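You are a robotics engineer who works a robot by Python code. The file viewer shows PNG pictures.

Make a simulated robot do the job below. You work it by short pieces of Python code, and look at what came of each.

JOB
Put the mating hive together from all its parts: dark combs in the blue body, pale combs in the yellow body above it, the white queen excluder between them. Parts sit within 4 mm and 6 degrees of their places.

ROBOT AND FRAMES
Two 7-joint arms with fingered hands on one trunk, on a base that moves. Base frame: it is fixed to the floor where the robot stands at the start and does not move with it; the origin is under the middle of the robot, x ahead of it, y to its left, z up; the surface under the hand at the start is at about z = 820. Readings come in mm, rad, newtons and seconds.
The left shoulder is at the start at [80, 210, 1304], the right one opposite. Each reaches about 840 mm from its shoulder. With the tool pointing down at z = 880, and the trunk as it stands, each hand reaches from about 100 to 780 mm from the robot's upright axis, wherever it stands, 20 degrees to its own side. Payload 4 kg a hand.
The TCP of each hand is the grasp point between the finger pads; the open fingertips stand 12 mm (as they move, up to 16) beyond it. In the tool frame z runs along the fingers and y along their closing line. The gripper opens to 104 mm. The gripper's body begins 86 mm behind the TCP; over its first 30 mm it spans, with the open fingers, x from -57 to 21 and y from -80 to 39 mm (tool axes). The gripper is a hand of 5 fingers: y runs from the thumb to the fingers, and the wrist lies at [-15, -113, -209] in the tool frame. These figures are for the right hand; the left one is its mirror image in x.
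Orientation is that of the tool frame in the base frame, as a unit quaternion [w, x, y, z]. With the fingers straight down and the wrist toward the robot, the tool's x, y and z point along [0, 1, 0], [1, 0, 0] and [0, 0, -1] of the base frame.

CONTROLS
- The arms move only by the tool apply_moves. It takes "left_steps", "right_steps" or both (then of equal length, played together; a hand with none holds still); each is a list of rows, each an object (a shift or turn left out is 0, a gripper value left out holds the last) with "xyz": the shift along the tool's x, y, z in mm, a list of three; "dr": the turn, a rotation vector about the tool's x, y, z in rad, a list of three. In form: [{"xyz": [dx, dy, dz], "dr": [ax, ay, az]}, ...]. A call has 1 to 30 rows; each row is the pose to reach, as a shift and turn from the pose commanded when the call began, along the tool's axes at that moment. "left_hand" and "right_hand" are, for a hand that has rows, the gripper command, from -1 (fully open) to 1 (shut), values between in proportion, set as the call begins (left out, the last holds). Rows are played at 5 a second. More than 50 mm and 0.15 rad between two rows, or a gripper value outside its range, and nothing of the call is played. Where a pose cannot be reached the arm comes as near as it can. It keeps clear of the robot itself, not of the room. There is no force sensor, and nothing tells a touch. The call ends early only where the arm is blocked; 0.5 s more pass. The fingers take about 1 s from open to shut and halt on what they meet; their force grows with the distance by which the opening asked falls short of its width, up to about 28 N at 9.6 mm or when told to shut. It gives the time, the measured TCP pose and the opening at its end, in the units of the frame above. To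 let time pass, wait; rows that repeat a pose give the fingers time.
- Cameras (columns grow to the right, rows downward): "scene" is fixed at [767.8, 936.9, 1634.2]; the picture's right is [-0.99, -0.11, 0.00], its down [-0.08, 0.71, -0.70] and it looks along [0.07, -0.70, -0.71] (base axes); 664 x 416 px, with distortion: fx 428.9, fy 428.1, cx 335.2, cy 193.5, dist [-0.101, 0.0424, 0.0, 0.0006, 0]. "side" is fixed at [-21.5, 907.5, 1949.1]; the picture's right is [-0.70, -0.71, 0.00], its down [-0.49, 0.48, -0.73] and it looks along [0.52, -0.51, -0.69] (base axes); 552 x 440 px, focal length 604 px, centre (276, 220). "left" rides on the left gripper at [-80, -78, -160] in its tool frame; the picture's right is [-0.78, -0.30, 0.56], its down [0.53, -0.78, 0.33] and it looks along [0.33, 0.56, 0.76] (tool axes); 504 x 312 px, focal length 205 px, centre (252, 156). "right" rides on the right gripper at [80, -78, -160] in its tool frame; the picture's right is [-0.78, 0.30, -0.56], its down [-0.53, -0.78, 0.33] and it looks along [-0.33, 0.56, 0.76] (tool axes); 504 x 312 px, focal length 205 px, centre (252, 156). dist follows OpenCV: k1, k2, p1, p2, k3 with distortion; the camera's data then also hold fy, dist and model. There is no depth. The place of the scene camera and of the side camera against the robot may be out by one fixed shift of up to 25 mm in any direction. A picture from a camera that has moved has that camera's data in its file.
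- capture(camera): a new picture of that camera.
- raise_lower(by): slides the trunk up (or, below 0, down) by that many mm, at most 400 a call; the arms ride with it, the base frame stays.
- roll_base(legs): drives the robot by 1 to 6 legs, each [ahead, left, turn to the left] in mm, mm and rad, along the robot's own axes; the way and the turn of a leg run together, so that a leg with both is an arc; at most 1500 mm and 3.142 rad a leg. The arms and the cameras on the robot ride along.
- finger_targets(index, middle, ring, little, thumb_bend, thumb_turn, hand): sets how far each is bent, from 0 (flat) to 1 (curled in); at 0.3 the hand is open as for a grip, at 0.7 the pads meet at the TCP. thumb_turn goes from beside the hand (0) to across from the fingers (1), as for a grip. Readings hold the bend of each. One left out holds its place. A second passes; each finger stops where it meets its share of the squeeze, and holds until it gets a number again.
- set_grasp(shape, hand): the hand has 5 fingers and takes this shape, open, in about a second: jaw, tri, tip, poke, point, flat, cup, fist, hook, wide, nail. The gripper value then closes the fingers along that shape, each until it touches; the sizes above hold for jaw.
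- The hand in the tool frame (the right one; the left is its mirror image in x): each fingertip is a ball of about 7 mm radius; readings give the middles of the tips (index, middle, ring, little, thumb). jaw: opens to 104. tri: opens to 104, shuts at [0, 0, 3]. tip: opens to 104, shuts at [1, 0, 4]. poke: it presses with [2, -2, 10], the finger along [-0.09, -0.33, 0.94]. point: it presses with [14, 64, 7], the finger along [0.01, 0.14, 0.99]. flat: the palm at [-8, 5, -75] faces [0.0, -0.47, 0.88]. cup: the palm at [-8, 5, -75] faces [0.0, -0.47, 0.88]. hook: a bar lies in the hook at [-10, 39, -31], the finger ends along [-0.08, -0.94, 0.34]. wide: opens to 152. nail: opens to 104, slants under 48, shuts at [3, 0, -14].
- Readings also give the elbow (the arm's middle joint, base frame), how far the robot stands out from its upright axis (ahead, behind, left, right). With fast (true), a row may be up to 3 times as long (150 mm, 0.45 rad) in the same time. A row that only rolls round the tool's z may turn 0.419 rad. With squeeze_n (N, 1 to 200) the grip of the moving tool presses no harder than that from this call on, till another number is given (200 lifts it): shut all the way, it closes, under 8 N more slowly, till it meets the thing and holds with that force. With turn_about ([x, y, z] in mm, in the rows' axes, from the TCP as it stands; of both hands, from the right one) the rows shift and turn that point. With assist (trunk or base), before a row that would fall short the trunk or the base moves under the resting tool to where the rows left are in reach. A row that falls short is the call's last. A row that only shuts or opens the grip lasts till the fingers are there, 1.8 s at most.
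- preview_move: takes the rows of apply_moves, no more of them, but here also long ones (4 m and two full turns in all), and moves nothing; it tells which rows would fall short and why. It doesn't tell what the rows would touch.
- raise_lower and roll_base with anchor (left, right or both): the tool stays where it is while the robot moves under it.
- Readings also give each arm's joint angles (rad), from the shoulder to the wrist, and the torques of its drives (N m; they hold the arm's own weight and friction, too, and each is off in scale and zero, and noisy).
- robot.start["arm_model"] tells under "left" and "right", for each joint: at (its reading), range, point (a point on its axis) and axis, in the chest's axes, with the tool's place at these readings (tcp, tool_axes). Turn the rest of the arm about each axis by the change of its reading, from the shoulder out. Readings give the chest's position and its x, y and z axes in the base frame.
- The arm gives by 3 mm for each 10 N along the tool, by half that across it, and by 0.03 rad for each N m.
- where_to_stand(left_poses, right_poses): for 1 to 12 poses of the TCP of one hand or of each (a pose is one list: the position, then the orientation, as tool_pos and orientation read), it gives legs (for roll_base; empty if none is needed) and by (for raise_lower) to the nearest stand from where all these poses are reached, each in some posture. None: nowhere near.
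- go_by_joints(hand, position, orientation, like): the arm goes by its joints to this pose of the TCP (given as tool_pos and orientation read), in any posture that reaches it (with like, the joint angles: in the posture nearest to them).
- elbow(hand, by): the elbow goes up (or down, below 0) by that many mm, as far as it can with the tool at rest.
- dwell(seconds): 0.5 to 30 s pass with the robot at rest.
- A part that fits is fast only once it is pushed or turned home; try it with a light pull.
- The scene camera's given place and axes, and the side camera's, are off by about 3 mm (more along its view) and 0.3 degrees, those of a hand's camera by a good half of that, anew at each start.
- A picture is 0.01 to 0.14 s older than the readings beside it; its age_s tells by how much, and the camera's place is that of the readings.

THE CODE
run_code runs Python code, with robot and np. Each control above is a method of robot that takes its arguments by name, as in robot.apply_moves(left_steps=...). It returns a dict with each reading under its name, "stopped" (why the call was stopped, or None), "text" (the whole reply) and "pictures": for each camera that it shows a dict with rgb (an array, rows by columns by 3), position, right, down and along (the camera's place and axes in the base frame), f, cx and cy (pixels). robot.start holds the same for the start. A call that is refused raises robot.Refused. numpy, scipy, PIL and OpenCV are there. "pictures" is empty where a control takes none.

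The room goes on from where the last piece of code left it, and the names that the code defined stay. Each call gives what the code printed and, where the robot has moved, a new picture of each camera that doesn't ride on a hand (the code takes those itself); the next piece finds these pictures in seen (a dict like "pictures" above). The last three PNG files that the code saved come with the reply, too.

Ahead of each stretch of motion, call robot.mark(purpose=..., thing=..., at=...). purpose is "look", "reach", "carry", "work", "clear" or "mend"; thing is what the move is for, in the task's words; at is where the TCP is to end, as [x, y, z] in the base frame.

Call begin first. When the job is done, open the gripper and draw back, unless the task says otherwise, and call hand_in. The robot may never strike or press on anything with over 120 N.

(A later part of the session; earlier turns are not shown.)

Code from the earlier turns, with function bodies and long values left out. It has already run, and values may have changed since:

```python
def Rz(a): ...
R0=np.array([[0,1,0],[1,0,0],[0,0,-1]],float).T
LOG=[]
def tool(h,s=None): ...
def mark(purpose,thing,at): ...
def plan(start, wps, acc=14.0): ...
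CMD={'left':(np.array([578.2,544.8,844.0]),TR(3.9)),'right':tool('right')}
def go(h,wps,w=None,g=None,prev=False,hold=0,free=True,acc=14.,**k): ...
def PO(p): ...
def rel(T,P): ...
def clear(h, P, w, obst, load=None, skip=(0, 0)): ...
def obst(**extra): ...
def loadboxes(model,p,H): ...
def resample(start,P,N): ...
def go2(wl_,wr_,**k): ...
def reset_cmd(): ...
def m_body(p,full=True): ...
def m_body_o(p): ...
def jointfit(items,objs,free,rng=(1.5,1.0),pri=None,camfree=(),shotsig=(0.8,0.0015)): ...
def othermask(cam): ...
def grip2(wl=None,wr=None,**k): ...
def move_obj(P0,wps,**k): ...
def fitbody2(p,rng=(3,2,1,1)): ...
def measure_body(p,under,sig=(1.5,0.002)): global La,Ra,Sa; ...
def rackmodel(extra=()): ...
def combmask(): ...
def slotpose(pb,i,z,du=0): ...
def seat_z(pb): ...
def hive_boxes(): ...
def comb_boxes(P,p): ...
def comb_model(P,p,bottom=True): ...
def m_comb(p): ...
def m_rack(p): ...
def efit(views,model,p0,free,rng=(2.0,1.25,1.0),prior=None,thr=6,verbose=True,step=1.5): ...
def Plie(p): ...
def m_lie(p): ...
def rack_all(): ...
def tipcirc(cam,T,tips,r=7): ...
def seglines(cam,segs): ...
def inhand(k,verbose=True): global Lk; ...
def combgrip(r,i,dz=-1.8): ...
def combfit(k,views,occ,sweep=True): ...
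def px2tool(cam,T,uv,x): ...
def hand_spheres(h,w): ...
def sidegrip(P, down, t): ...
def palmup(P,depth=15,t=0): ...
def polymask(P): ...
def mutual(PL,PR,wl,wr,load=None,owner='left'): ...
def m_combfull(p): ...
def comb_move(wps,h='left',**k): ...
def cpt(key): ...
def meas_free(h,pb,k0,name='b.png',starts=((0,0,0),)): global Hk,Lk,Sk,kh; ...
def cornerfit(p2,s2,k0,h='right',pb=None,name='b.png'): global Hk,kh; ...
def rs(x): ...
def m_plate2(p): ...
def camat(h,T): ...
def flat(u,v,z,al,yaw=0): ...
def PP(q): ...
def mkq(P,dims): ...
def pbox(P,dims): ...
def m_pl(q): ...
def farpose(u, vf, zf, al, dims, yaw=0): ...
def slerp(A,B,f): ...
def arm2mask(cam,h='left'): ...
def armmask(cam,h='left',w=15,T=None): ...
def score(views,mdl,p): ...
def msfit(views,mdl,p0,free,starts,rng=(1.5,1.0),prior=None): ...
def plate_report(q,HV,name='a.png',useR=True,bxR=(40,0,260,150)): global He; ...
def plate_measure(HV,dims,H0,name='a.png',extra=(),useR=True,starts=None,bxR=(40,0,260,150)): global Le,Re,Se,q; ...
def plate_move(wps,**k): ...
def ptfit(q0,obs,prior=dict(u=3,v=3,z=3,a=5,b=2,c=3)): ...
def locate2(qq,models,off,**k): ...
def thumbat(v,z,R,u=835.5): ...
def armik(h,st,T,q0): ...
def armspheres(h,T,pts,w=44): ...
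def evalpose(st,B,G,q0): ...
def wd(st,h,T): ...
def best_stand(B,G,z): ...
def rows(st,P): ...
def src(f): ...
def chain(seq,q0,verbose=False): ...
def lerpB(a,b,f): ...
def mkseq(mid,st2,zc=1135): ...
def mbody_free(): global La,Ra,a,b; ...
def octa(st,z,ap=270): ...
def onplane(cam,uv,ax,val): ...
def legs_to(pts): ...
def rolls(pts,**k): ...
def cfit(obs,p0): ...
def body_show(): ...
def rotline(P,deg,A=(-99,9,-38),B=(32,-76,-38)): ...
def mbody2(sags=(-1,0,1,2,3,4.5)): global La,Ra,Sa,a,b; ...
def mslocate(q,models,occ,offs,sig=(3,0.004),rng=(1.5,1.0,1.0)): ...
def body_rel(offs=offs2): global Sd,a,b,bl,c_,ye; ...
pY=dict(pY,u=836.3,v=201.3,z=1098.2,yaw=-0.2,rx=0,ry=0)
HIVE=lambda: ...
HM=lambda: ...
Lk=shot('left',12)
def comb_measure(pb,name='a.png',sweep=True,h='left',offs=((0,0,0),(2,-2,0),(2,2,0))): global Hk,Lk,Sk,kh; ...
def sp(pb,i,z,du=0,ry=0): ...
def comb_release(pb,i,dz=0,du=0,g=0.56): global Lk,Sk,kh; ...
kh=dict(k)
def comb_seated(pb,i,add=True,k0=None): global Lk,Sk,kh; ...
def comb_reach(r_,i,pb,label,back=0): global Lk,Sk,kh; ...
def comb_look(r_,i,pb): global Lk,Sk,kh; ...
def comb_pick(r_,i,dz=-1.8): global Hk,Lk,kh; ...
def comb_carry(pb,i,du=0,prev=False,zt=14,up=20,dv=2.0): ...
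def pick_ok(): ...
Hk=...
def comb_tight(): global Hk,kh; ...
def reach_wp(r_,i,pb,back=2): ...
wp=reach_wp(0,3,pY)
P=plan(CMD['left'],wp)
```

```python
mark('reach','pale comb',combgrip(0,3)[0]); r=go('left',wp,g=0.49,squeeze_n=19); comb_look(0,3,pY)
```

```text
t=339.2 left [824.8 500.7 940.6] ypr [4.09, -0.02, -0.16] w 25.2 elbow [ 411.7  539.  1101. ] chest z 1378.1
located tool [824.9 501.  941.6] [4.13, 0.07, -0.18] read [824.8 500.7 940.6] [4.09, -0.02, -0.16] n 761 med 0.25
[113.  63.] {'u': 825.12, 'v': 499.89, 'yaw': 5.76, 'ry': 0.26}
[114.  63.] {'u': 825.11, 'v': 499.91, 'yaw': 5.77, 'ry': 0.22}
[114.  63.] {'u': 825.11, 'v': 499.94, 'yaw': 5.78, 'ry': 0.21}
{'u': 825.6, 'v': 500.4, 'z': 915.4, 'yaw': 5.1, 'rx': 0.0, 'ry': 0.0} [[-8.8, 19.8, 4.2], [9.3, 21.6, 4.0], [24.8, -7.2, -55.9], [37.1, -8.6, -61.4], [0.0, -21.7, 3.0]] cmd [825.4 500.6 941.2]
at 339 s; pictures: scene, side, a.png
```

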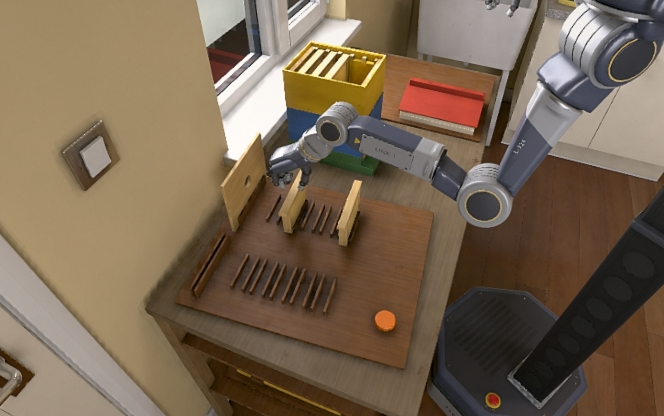

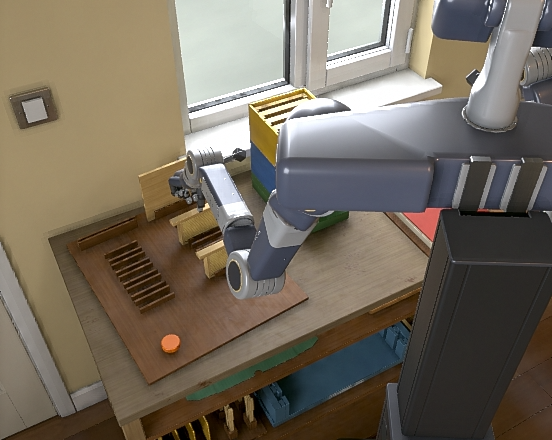

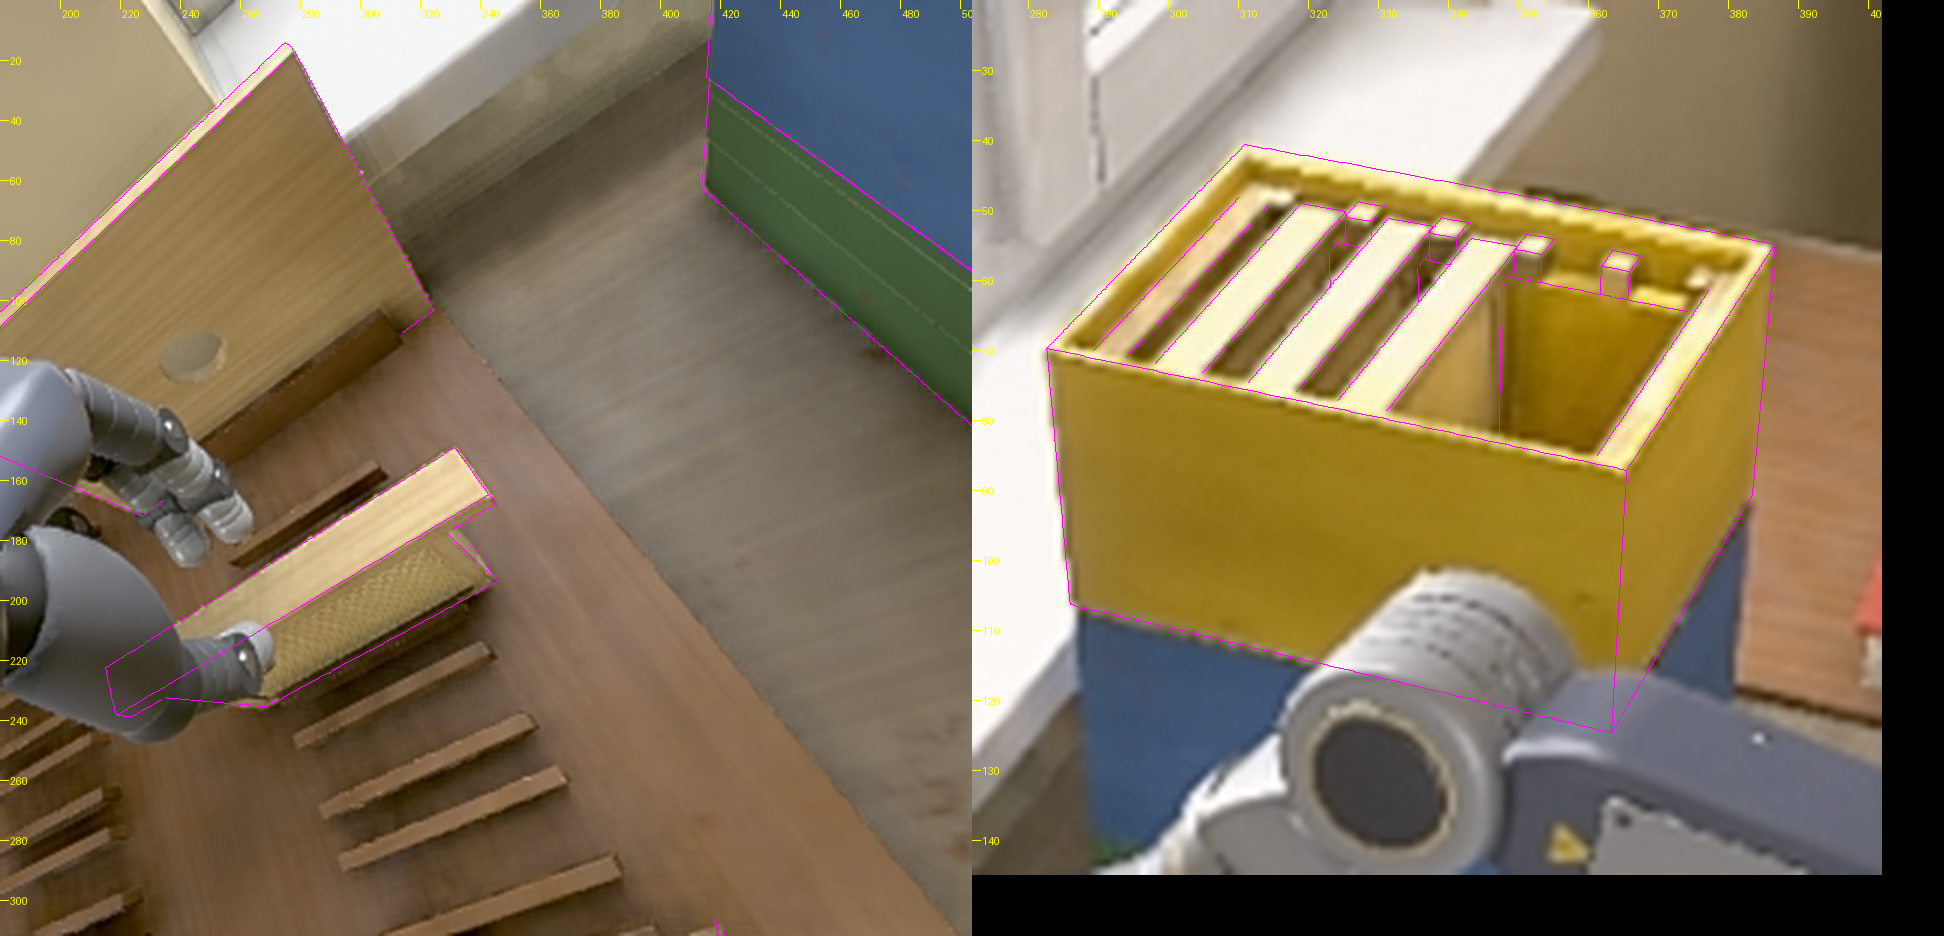

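```python
ok=comb_pick(0,3,dz=-2.2); print(ok,pick_ok(),Hk[0])
Hk=(np.array([0.5*Hk[0][0]+0.8,0.7,tool('left')[0][2]-915.4+1.7]),Hk[1])
P=comb_carry(pY,1,du=1.5,zt=12.5,prev=True); print(np.array([p[0] for p in P]).round().tolist()); clear('left',P[:-8],15,obst(**HIVE()),load=loadboxes(m_comb,kh,Hk),skip=(1,0))
```

```text
t=340.2 left [826.2 498.6 912.8] ypr [4.67, -0.09, -0.07] w 25.2 elbow [ 410.7  536.9 1098. ] chest z 1378.1
t=341.1 left [826.3 498.6 913.2] ypr [4.67, -0.18, -0.15] w 16.0 elbow [ 410.7  536.9 1098. ] chest z 1378.1
[[-7.6, 14.3, 3.7], [8.6, 13.9, 3.8], [24.8, -7.2, -55.9], [37.1, -8.6, -61.4], [-0.6, -18.7, 2.7]]
located tool [823.8 499.3 915.7] [4.8, -0.04, -0.05] read [826.3 498.6 913.2] [4.67, -0.18, -0.15] n 662 med 0.19
{'u': 822.73, 'v': 500.11, 'z': 915.44, 'yaw': 5.26, 'ry': 0.12} [(140, 0.09)]
in hand [ 0.9 -1.   0.3] [0.1 0.2 0.5]
True True [1.4 0.8 1.3]
22 rows; clearance: {('table', 'load'): (29.4, 1), ('yellow', 'hand'): (36.5, 21), ('yellow', 'load'): (3.5, 21), ('blue', 'load'): (40.3, 21), ('combs', 'hand'): (17.4, 21), ('combs', 'load'): (14.1, 21), ('excl', 'load'): (43.0, 21)}
22 rows; every row is in reach
left fingertips at the last pose, as now bent (base frame): [[838.0, -35.0, 1106.0], [843.0, -19.0, 1106.0], [828.0, 3.0, 1166.0], [830.0, 15.0, 1172.0], [810.0, -18.0, 1107.0]]
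[[825.0, 500.0, 922.0], [825.0, 500.0, 936.0], [825.0, 500.0, 960.0], [825.0, 500.0, 998.0], [825.0, 500.0, 1040.0], [825.0, 500.0, 1082.0], [825.0, 499.0, 1123.0], [825.0, 491.0, 1164.0], [823.0, 468.0, 1198.0], [820.0, 433.0, 1217.0], [817.0, 394.0, 1224.0], [814.0, 354.0, 1224.0], [811.0, 315.0, 1224.0], [808.0, 275.0, 1224.0], [805.0, 236.0, 1224.0], [802.0, 206.0, 1220.0], [802.0, 203.0, 1203.0], [802.0, 203.0, 1183.0], [802.0, 202.0, 1162.0], [802.0, 202.0, 1140.0], [802.0, 202.0, 1119.0], [802.0, 201.0, 1110.0]]
14 rows; clearance: {('table', 'load'): (29.4, 1), ('yellow', 'load'): (38.8, 12.5)}
at 341 s; pictures: scene, side, b.png
```

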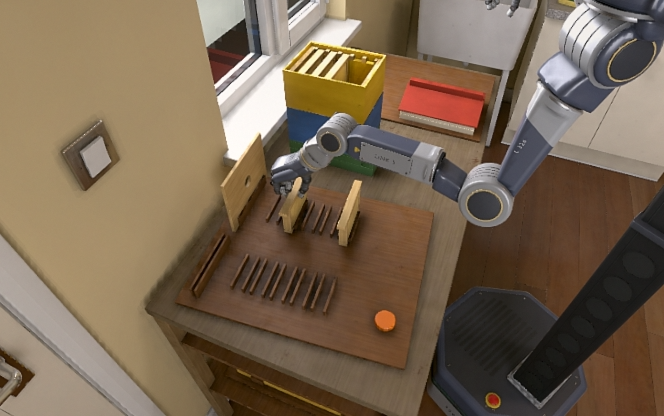

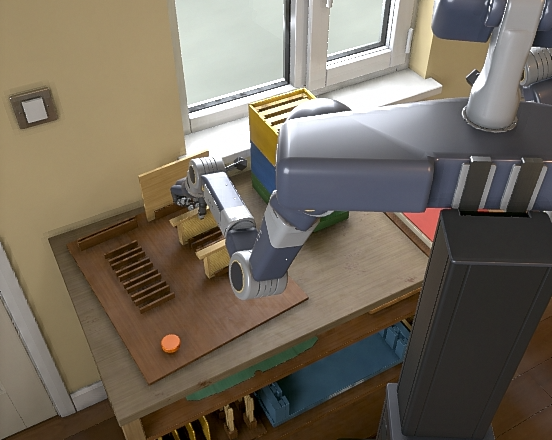

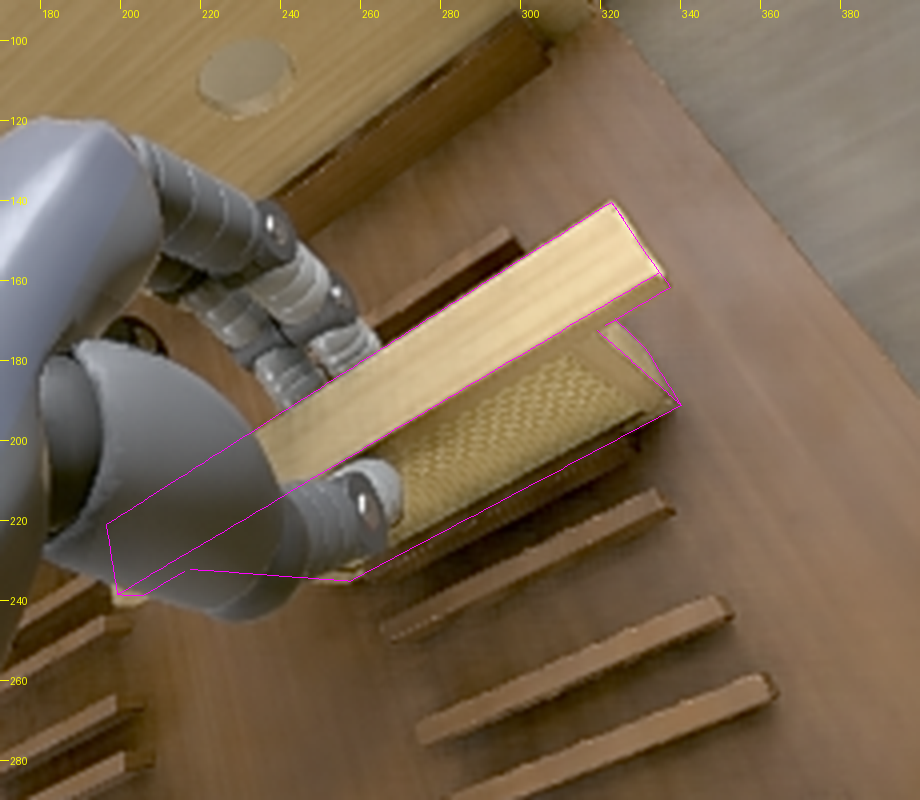

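```python
r=robot.capture(camera='left'); print({k:r.get(k) for k in('time_s','left_width','left_fingertips','left_bend')})
for s_ in LOG[-12:]:
    if s_['left_width']<18: print(s_['time_s'],s_['left_width'],s_['left_bend'],s_['left_fingertips'][4])
```

```text
{'time_s': None, 'left_width': None, 'left_fingertips': None, 'left_bend': None}
318.3 14.4 [0.65, 0.65, 1.0, 1.0, 0.64, 1.0] [1.6, -15.2, 2.6]
326.3 16.2 [0.64, 0.65, 0.96, 0.97, 0.63, 1.0] [0.0, -15.8, 2.9]
332.3 14.0 [0.64, 0.65, 1.0, 1.0, 0.64, 1.0] [0.2, -15.3, 2.4]
333.6 14.0 [0.64, 0.65, 1.0, 1.0, 0.64, 1.0] [0.2, -15.3, 2.4]
334.4 14.0 [0.64, 0.65, 1.0, 1.0, 0.64, 1.0] [0.2, -15.3, 2.4]
341.1 16.0 [0.65, 0.65, 0.95, 0.96, 0.63, 1.0] [-0.6, -18.7, 2.7]
at 341 s; pictures: none, as the robot has not moved
```

```python
Hk=(np.array([0.5,0.5,0.0]),R0.T@Rz(np.radians(0.7)))
r=comb_carry(pY,1,du=1.5,zt=12.5); comb_measure(pY,offs=((0.5,-2.5,2),(0,0,1))); comb_tight()
```

```text
22 rows; clearance: {('table', 'load'): (28.9, 1), ('yellow', 'hand'): (36.9, 21), ('yellow', 'load'): (3.5, 21), ('blue', 'load'): (40.3, 21), ('combs', 'hand'): (17.8, 21), ('combs', 'load'): (14.1, 21), ('excl', 'load'): (43.0, 21)}
t=346.0 left [ 802.3  204.4 1110.4] ypr [-0.81, 0.25, 0.05] w 12.2 elbow [ 544.6  448.9 1183.3] chest z 1378.5
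left 698 loc-read [ 0.3 -3.7  1.3] [0.  0.2 0.1]
left 657 loc-read [ 0.3 -3.5  1.4] [0.  0.3 0.2]
comb {'u': 802.87, 'v': 200.91, 'z': 1111.31, 'yaw': -0.12, 'rx': 2.03, 'ry': 0.8} score [130.  31.]
cmd [ 802.3  202.9 1110.6] tq [-0.26, 13.36, 3.13, 6.16, -0.52, 0.6, 0.1] w 12.2 in hand [0.2 0.3 0.4]
[115.  18.] {'u': 803.98, 'v': 200.63, 'z': 1109.63, 'yaw': -1.61, 'ry': 0.56}
[109.  17.] {'u': 803.48, 'v': 200.62, 'z': 1110.72, 'yaw': -1.62, 'ry': 0.45}
[88. 18.] {'u': 803.55, 'v': 200.51, 'z': 1110.73, 'yaw': -1.76, 'ry': -1.05}
rx 0.09546330569419383
at 346 s; pictures: scene, side, a.png
```

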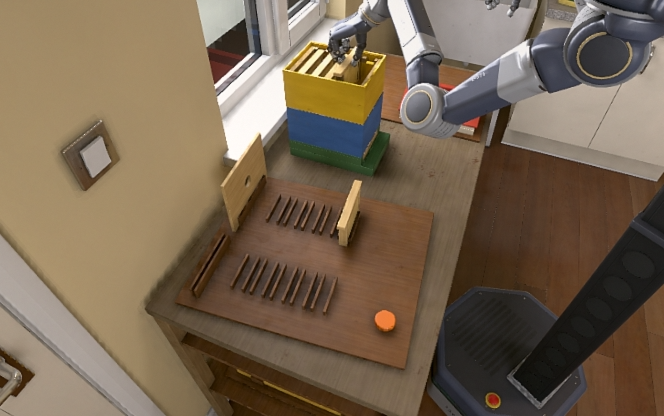

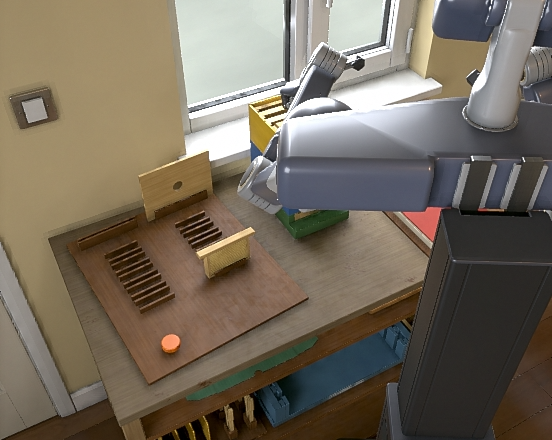

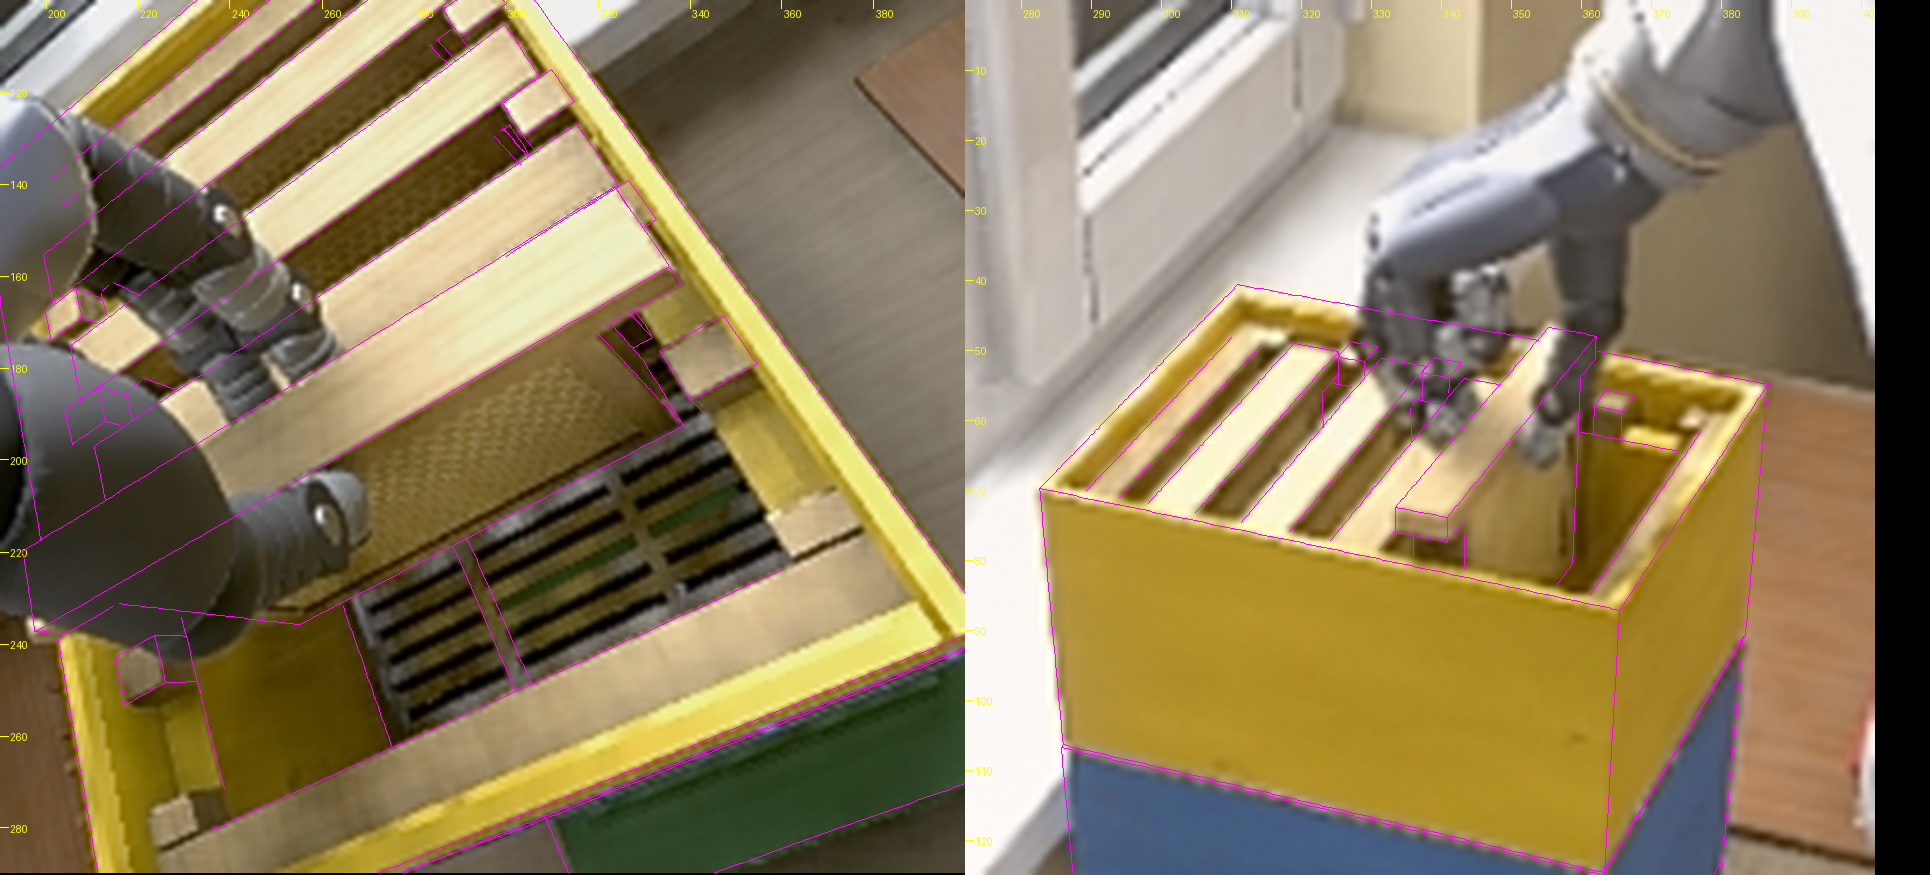

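```python
kh.update(u=802.87,v=200.91,z=1111.3,yaw=-0.12,rx=1.9,ry=0.8); Hk=rel(Lk['tool'],PO(kh))
comb_move([(sp(pY,1,pY['z']+10.5,0,0.5),5,1.5),(sp(pY,1,seat_z(pY)+14.5,0,0.5),7)])
comb_measure(pY,sweep=True,offs=((0.5,-2.5,1.5),))
```

```text
t=347.2 left [ 801.8  204.2 1097.1] ypr [-0.8, -0.51, -1.81] w 12.2 elbow [ 539.   455.  1172.2] chest z 1379.0
left 758 loc-read [ 0.1 -2.3  1.6] [-0.   0.1  0.1]
comb {'u': 801.21, 'v': 201.73, 'z': 1098.63, 'yaw': -0.04, 'rx': 0.08, 'ry': 0.93} score [155.  22.]
cmd [ 800.7  203.4 1097. ] tq [-0.02, 12.63, 3.41, 5.97, -0.58, 0.68, 0.03] w 12.2 in hand [-0.1 -0.7  0.1]
at 347 s; pictures: scene, side, a.png
```

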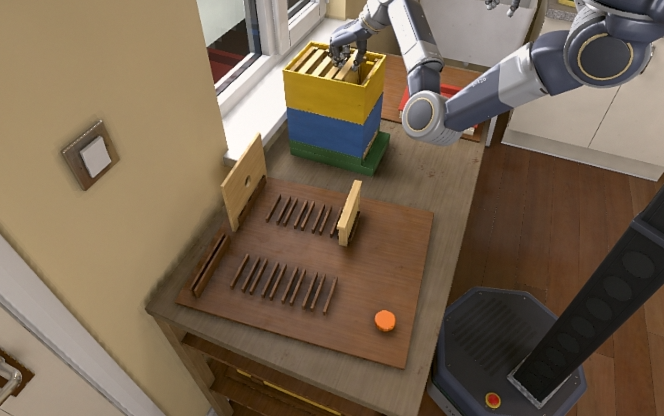

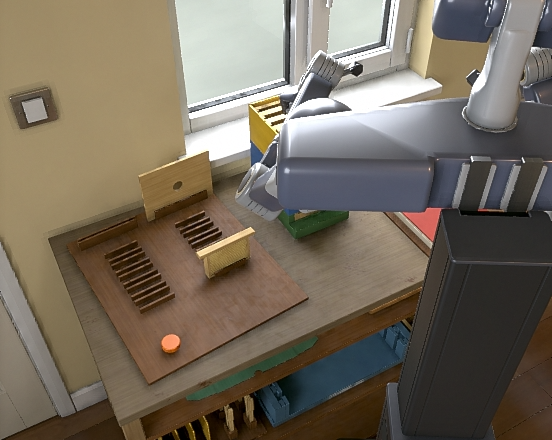

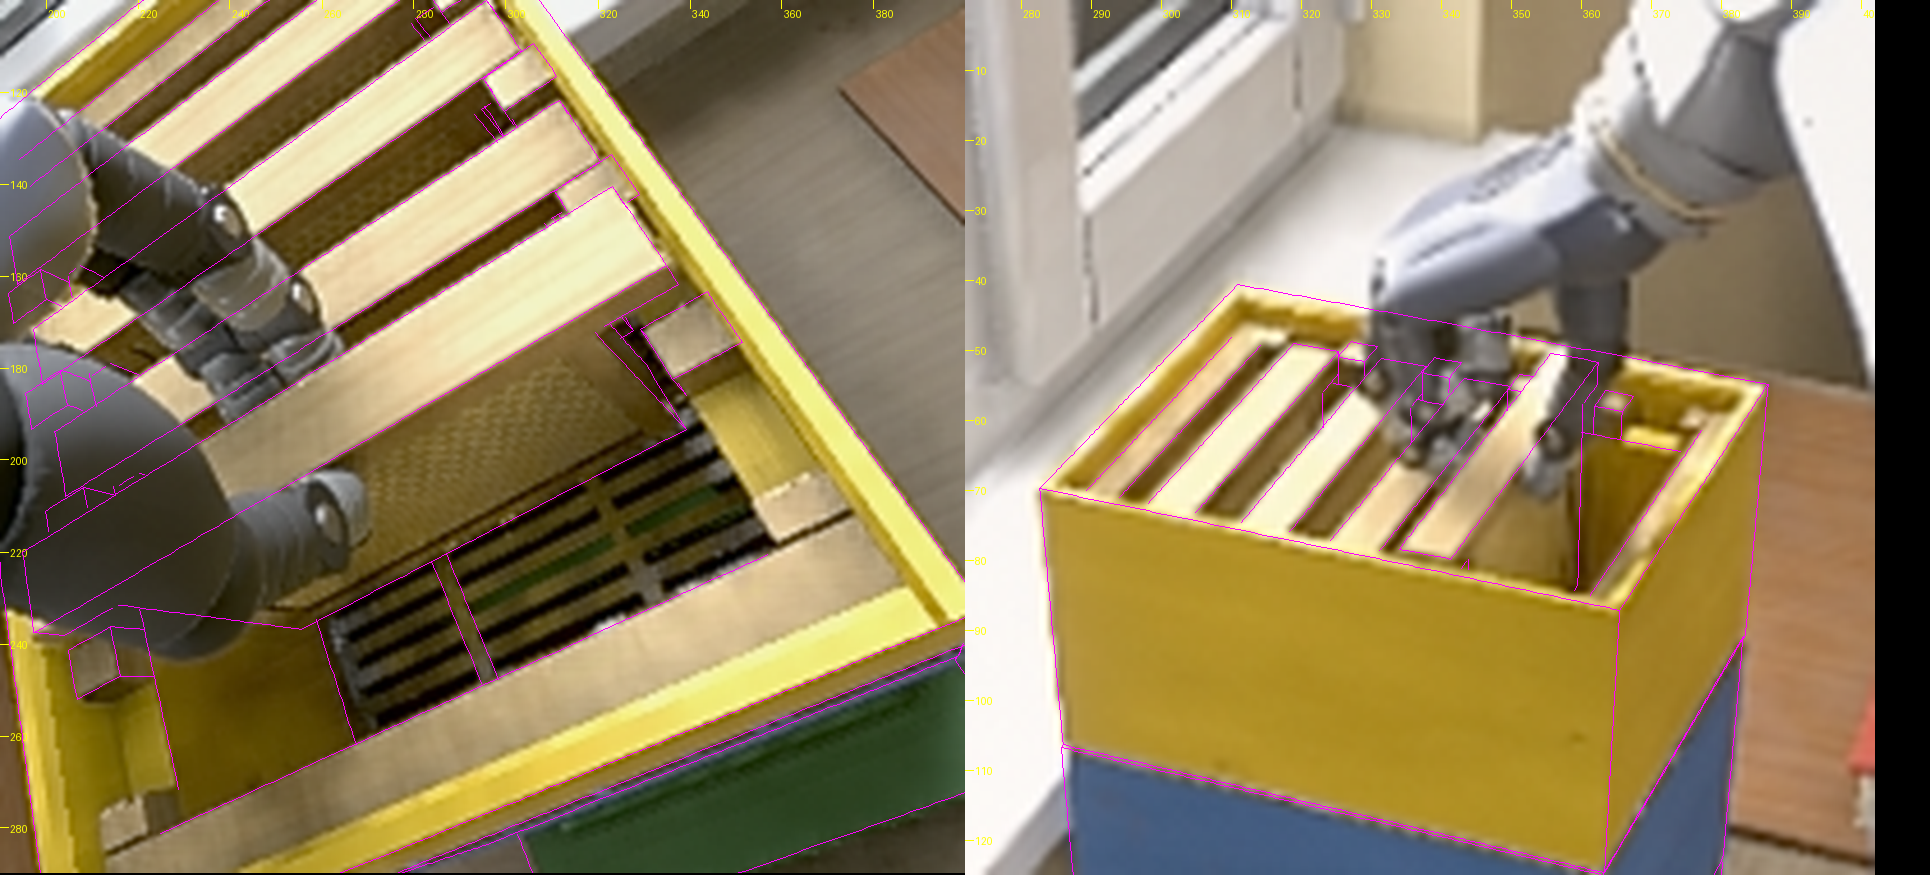

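```python
c,Rc=CMD['left']; go('left',[(c+[0,0,-8.8],Rc,4)],free=False)
comb_measure(pY,sweep=False,offs=((0.3,-2.3,1.5),))
```

```text
t=348.2 left [ 803.2  203.8 1089.4] ypr [-0.8, -0.58, -1.72] w 12.2 elbow [ 536.2  460.4 1170.3] chest z 1379.0
left 745 loc-read [-0.6 -1.8  0.4] [0.2 0.2 0.1]
comb {'u': 802.53, 'v': 201.57, 'z': 1089.85, 'yaw': -0.3, 'rx': 0.1, 'ry': 0.48} score [156.  18.]
cmd [ 800.7  203.4 1088.2] tq [-0.32, 11.98, 3.09, 5.71, -0.55, 0.74, 0.06] w 12.2 in hand [-0.4 -0.1 -0. ]
at 348 s; pictures: scene, side, a.png
```

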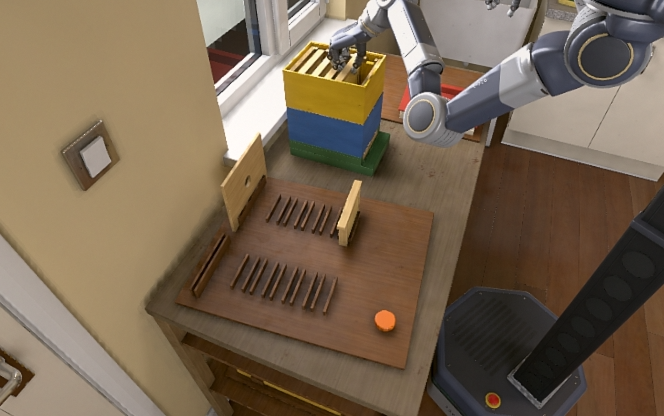

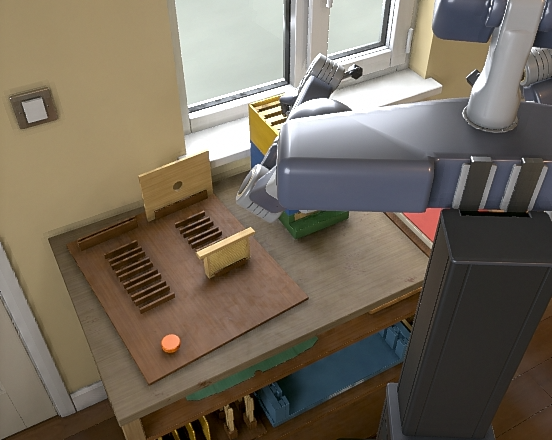

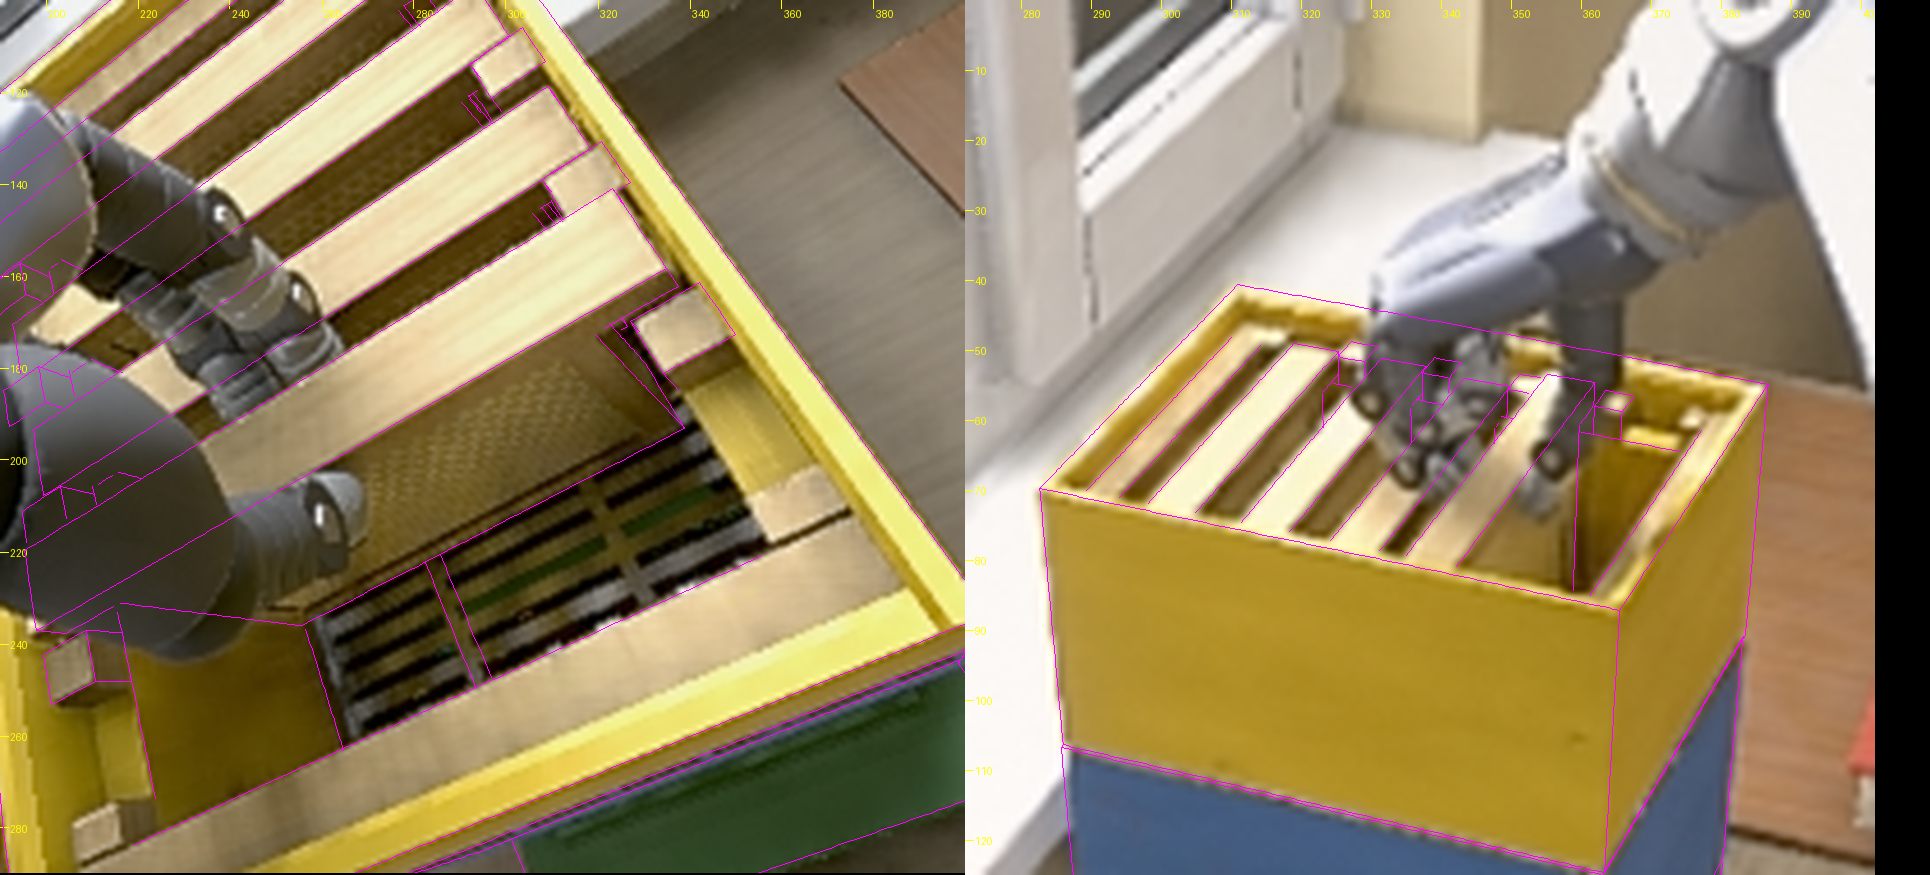

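```python
comb_release(pY,1)
wp=reach_wp(0,0,pY); P=plan(CMD['left'],wp); clear('left',P,28,obst(**HIVE()),skip=(2,0)); go('left',wp,prev=True);
```

```text
t=349.5 left [ 801.7  202.8 1088.6] ypr [-0.8, -0.58, -1.72] w 23.0 elbow [ 533.3  456.  1170.5] chest z 1376.5
[[-9.0, 17.9, 4.6], [8.9, 17.1, 2.7], [24.7, -4.5, -64.8], [36.7, -4.3, -69.8], [0.0, -21.3, 2.9]]
left 751 loc-read [ 0.9 -2.8  1.3] [0.1 0.2 0.1]
left 749 loc-read [ 0.9 -2.8  1.3] [0.1 0.2 0.1]
[155.  16.] {'u': 801.42, 'v': 200.3, 'z': 1081.17, 'yaw': -0.36, 'rx': -0.73, 'ry': 0.83}
[152.  14.] {'u': 802.58, 'v': 200.29, 'z': 1078.84, 'yaw': -0.22, 'rx': -0.3, 'ry': -1.6}
[151.  13.] {'u': 802.48, 'v': 200.29, 'z': 1079.05, 'yaw': -0.21, 'rx': -0.29, 'ry': -1.62}
off its place [ 0.2 -1.1 -2.1] [0.52, 12.6, 3.28, 4.86, -0.71, 0.71, 0.08]
17 rows; clearance: {('rack', 'hand'): (15.4, 16), ('yellow', 'hand'): (33.8, 4), ('combs', 'hand'): (44.5, 2)}
17 rows; every row is in reach
left fingertips at the last pose, as now bent (base frame): [[812.0, 271.0, 937.0], [815.0, 289.0, 938.0], [797.0, 309.0, 1006.0], [799.0, 320.0, 1011.0], [776.0, 287.0, 938.0]]
at 349 s; pictures: scene, side, a.png
```

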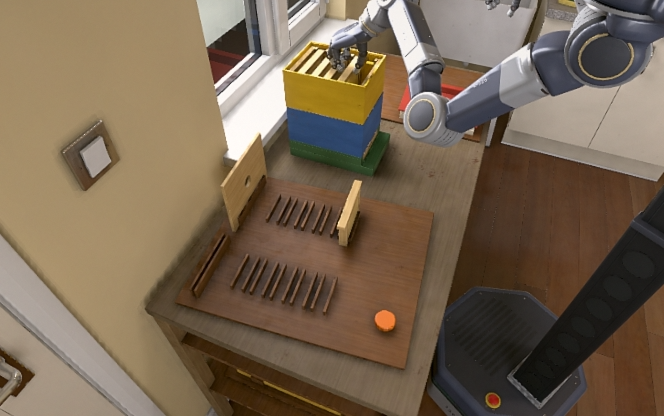

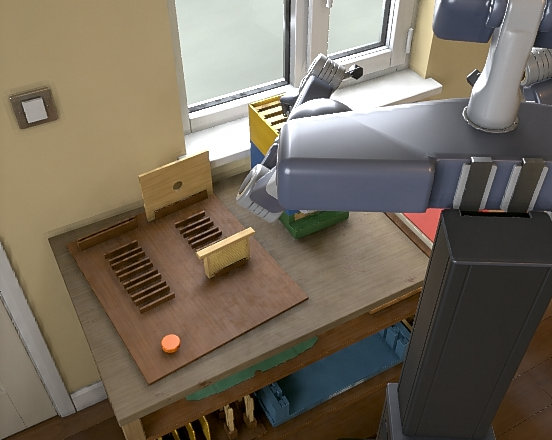

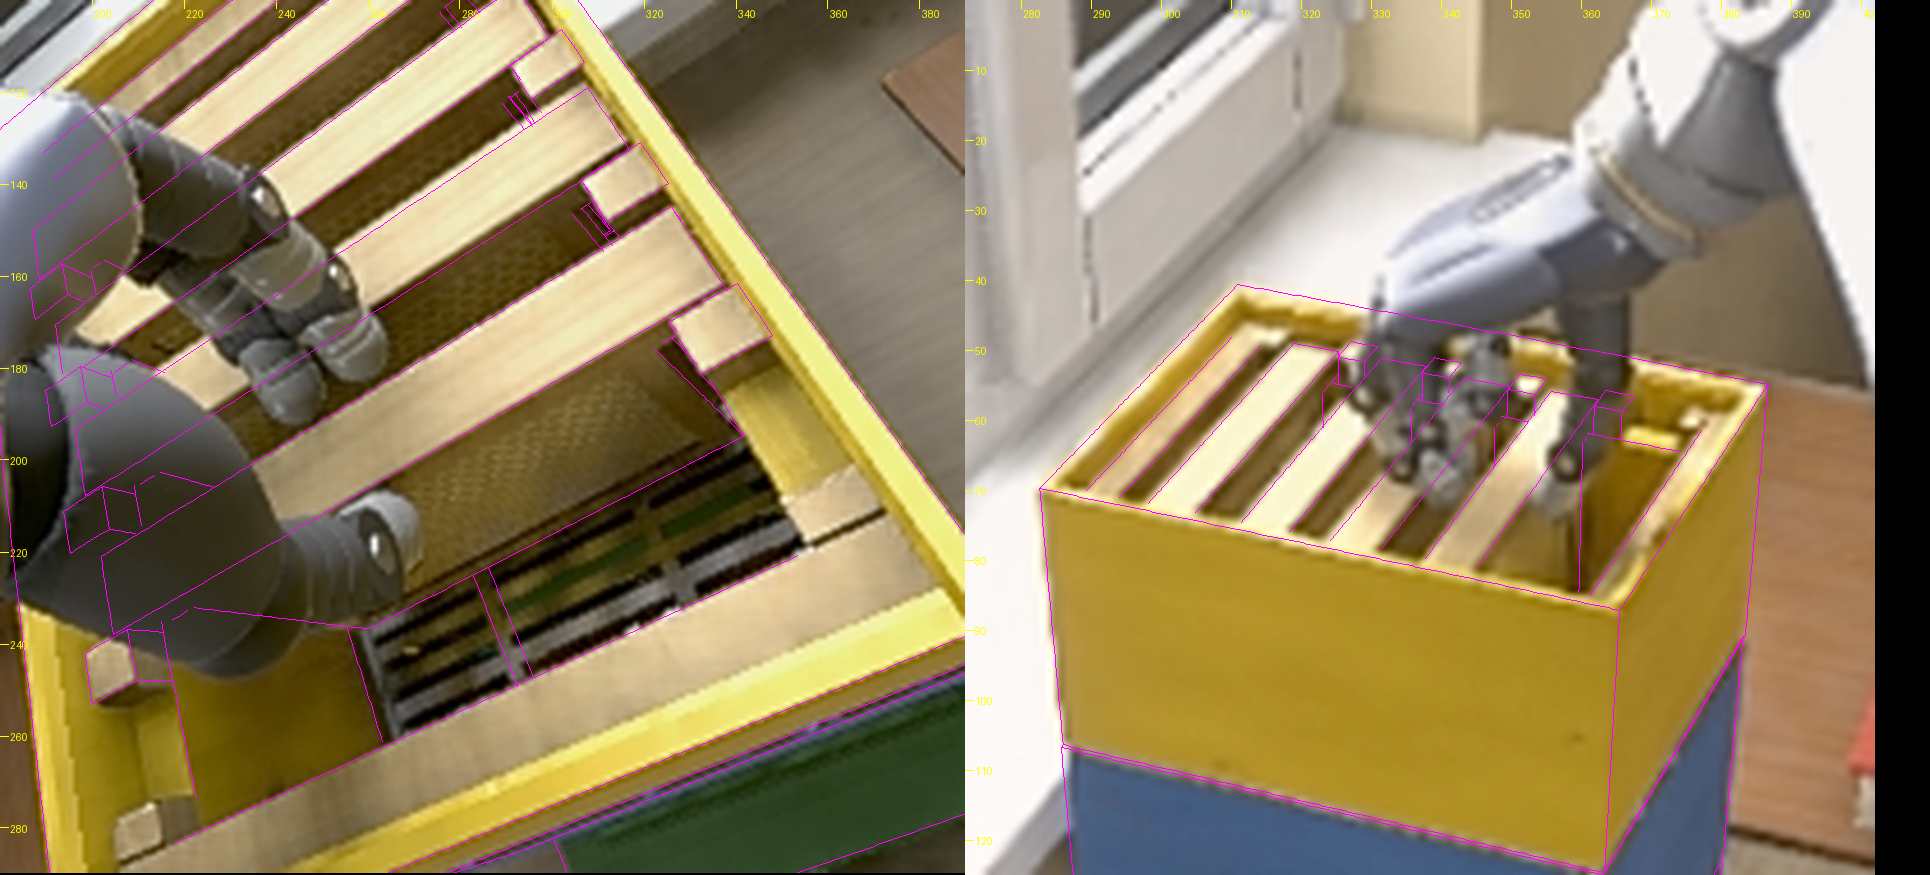

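```python
mark('reach','pale comb',combgrip(0,0)[0]); r=go('left',wp,g=0.49,squeeze_n=19); comb_look(0,0,pY)
```

```text
t=353.3 left [689.8 488.4 942.7] ypr [4.09, -0.22, 0.27] w 25.9 elbow [ 285.6  453.6 1081.8] chest z 1379.6
located tool [689.1 487.5 945.7] [4.32, -0.01, 0.26] read [689.8 488.4 942.7] [4.09, -0.22, 0.27] n 798 med 0.21
[117.  48.] {'u': 687.81, 'v': 486.46, 'yaw': 5.41, 'ry': 0.65}
[117.  48.] {'u': 687.82, 'v': 486.45, 'yaw': 5.41, 'ry': 0.65}
[91. 47.] {'u': 687.25, 'v': 491.36, 'yaw': 5.52, 'ry': 1.43}
{'u': 687.9, 'v': 488.0, 'z': 915.4, 'yaw': 5.1, 'rx': 0.0, 'ry': 0.0} [[-9.2, 20.1, 4.4], [8.5, 21.4, 4.3], [25.1, -6.6, -55.2], [35.6, -8.1, -61.6], [0.0, -21.3, 2.9]] cmd [688.7 487.9 942.8]
at 353 s; pictures: scene, side, a.png
```

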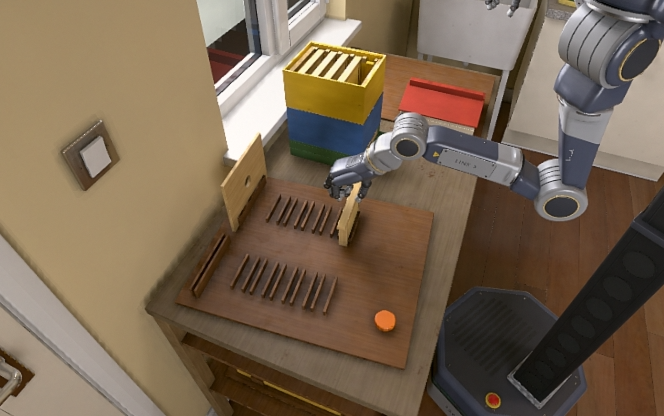

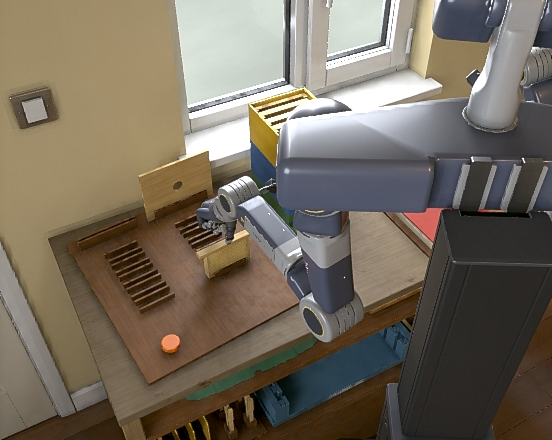

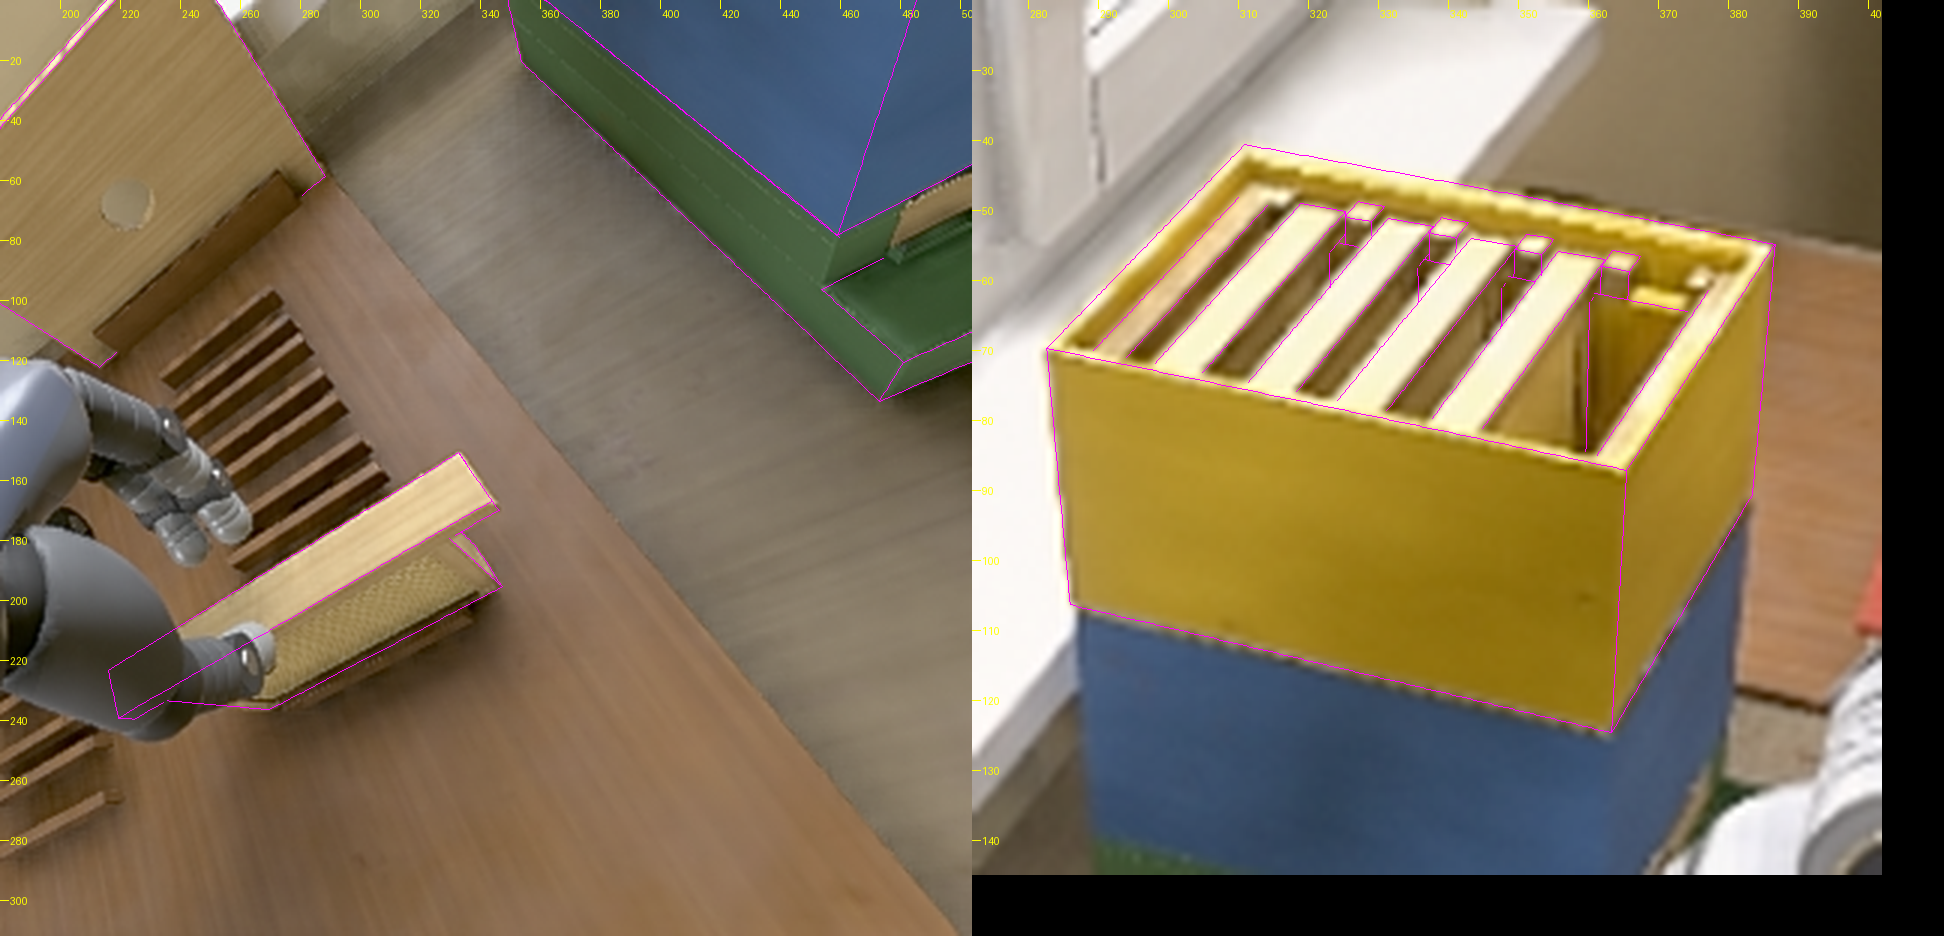

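```python
ok=comb_pick(0,0,dz=-1.3); print(ok,pick_ok(),Hk[0])
Hk=(np.array([0.5*Hk[0][0]+0.3,0.5,tool('left')[0][2]-915.4+2.0]),R0.T@Rz(np.radians(0.7)))
P=comb_carry(pY,0,du=2,zt=12.5,prev=True); clear('left',P[:-8],15,obst(**HIVE()),load=loadboxes(m_comb,kh,Hk),skip=(1,0))
mutual(P,[tool('right')]*len(P),15,44)
```

```text
t=354.4 left [687.8 488.1 913.7] ypr [4.09, -0.22, 0.27] w 25.9 elbow [ 278.4  448.4 1081.6] chest z 1379.6
t=355.3 left [687.7 488.  913.5] ypr [4.09, -0.22, 0.27] w 15.6 elbow [ 278.4  448.4 1081.6] chest z 1379.6
[[-9.5, 14.8, 3.7], [8.5, 14.4, 4.2], [25.1, -6.8, -57.1], [35.5, -8.5, -63.3], [-1.2, -14.3, 4.0]]
located tool [686.5 487.8 914.4] [4.43, 0.03, 0.33] read [687.7 488.  913.5] [4.09, -0.22, 0.27] n 595 med 0.2
{'u': 689.57, 'v': 486.37, 'z': 915.48, 'yaw': 5.31, 'ry': 3.14} [(150, 0.07)]
in hand [-1.6  2.9 -1.1] [-0.4  3.1  0.9]
True True [-1.1  0.8 -0.1]
22 rows; clearance: {('table', 'load'): (29.0, 1), ('yellow', 'hand'): (12.3, 21), ('yellow', 'load'): (3.5, 21), ('blue', 'load'): (40.3, 21), ('combs', 'hand'): (17.4, 21), ('combs', 'load'): (12.9, 21), ('excl', 'load'): (43.0, 21)}
22 rows; every row is in reach
left fingertips at the last pose, as now bent (base frame): [[807.0, -25.0, 1106.0], [812.0, -8.0, 1106.0], [796.0, 14.0, 1167.0], [798.0, 25.0, 1173.0], [781.0, -8.0, 1107.0]]
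14 rows; clearance: {('table', 'load'): (29.0, 1), ('yellow', 'load'): (38.8, 12)}
hand-hand [436. 429. 417. 400. 384. 372. 364. 354. 338. 314. 290. 266. 246. 230. 219. 212. 206. 202. 198. 197. 197. 197.] other hand-load []
at 355 s; pictures: scene, side, b.png
```

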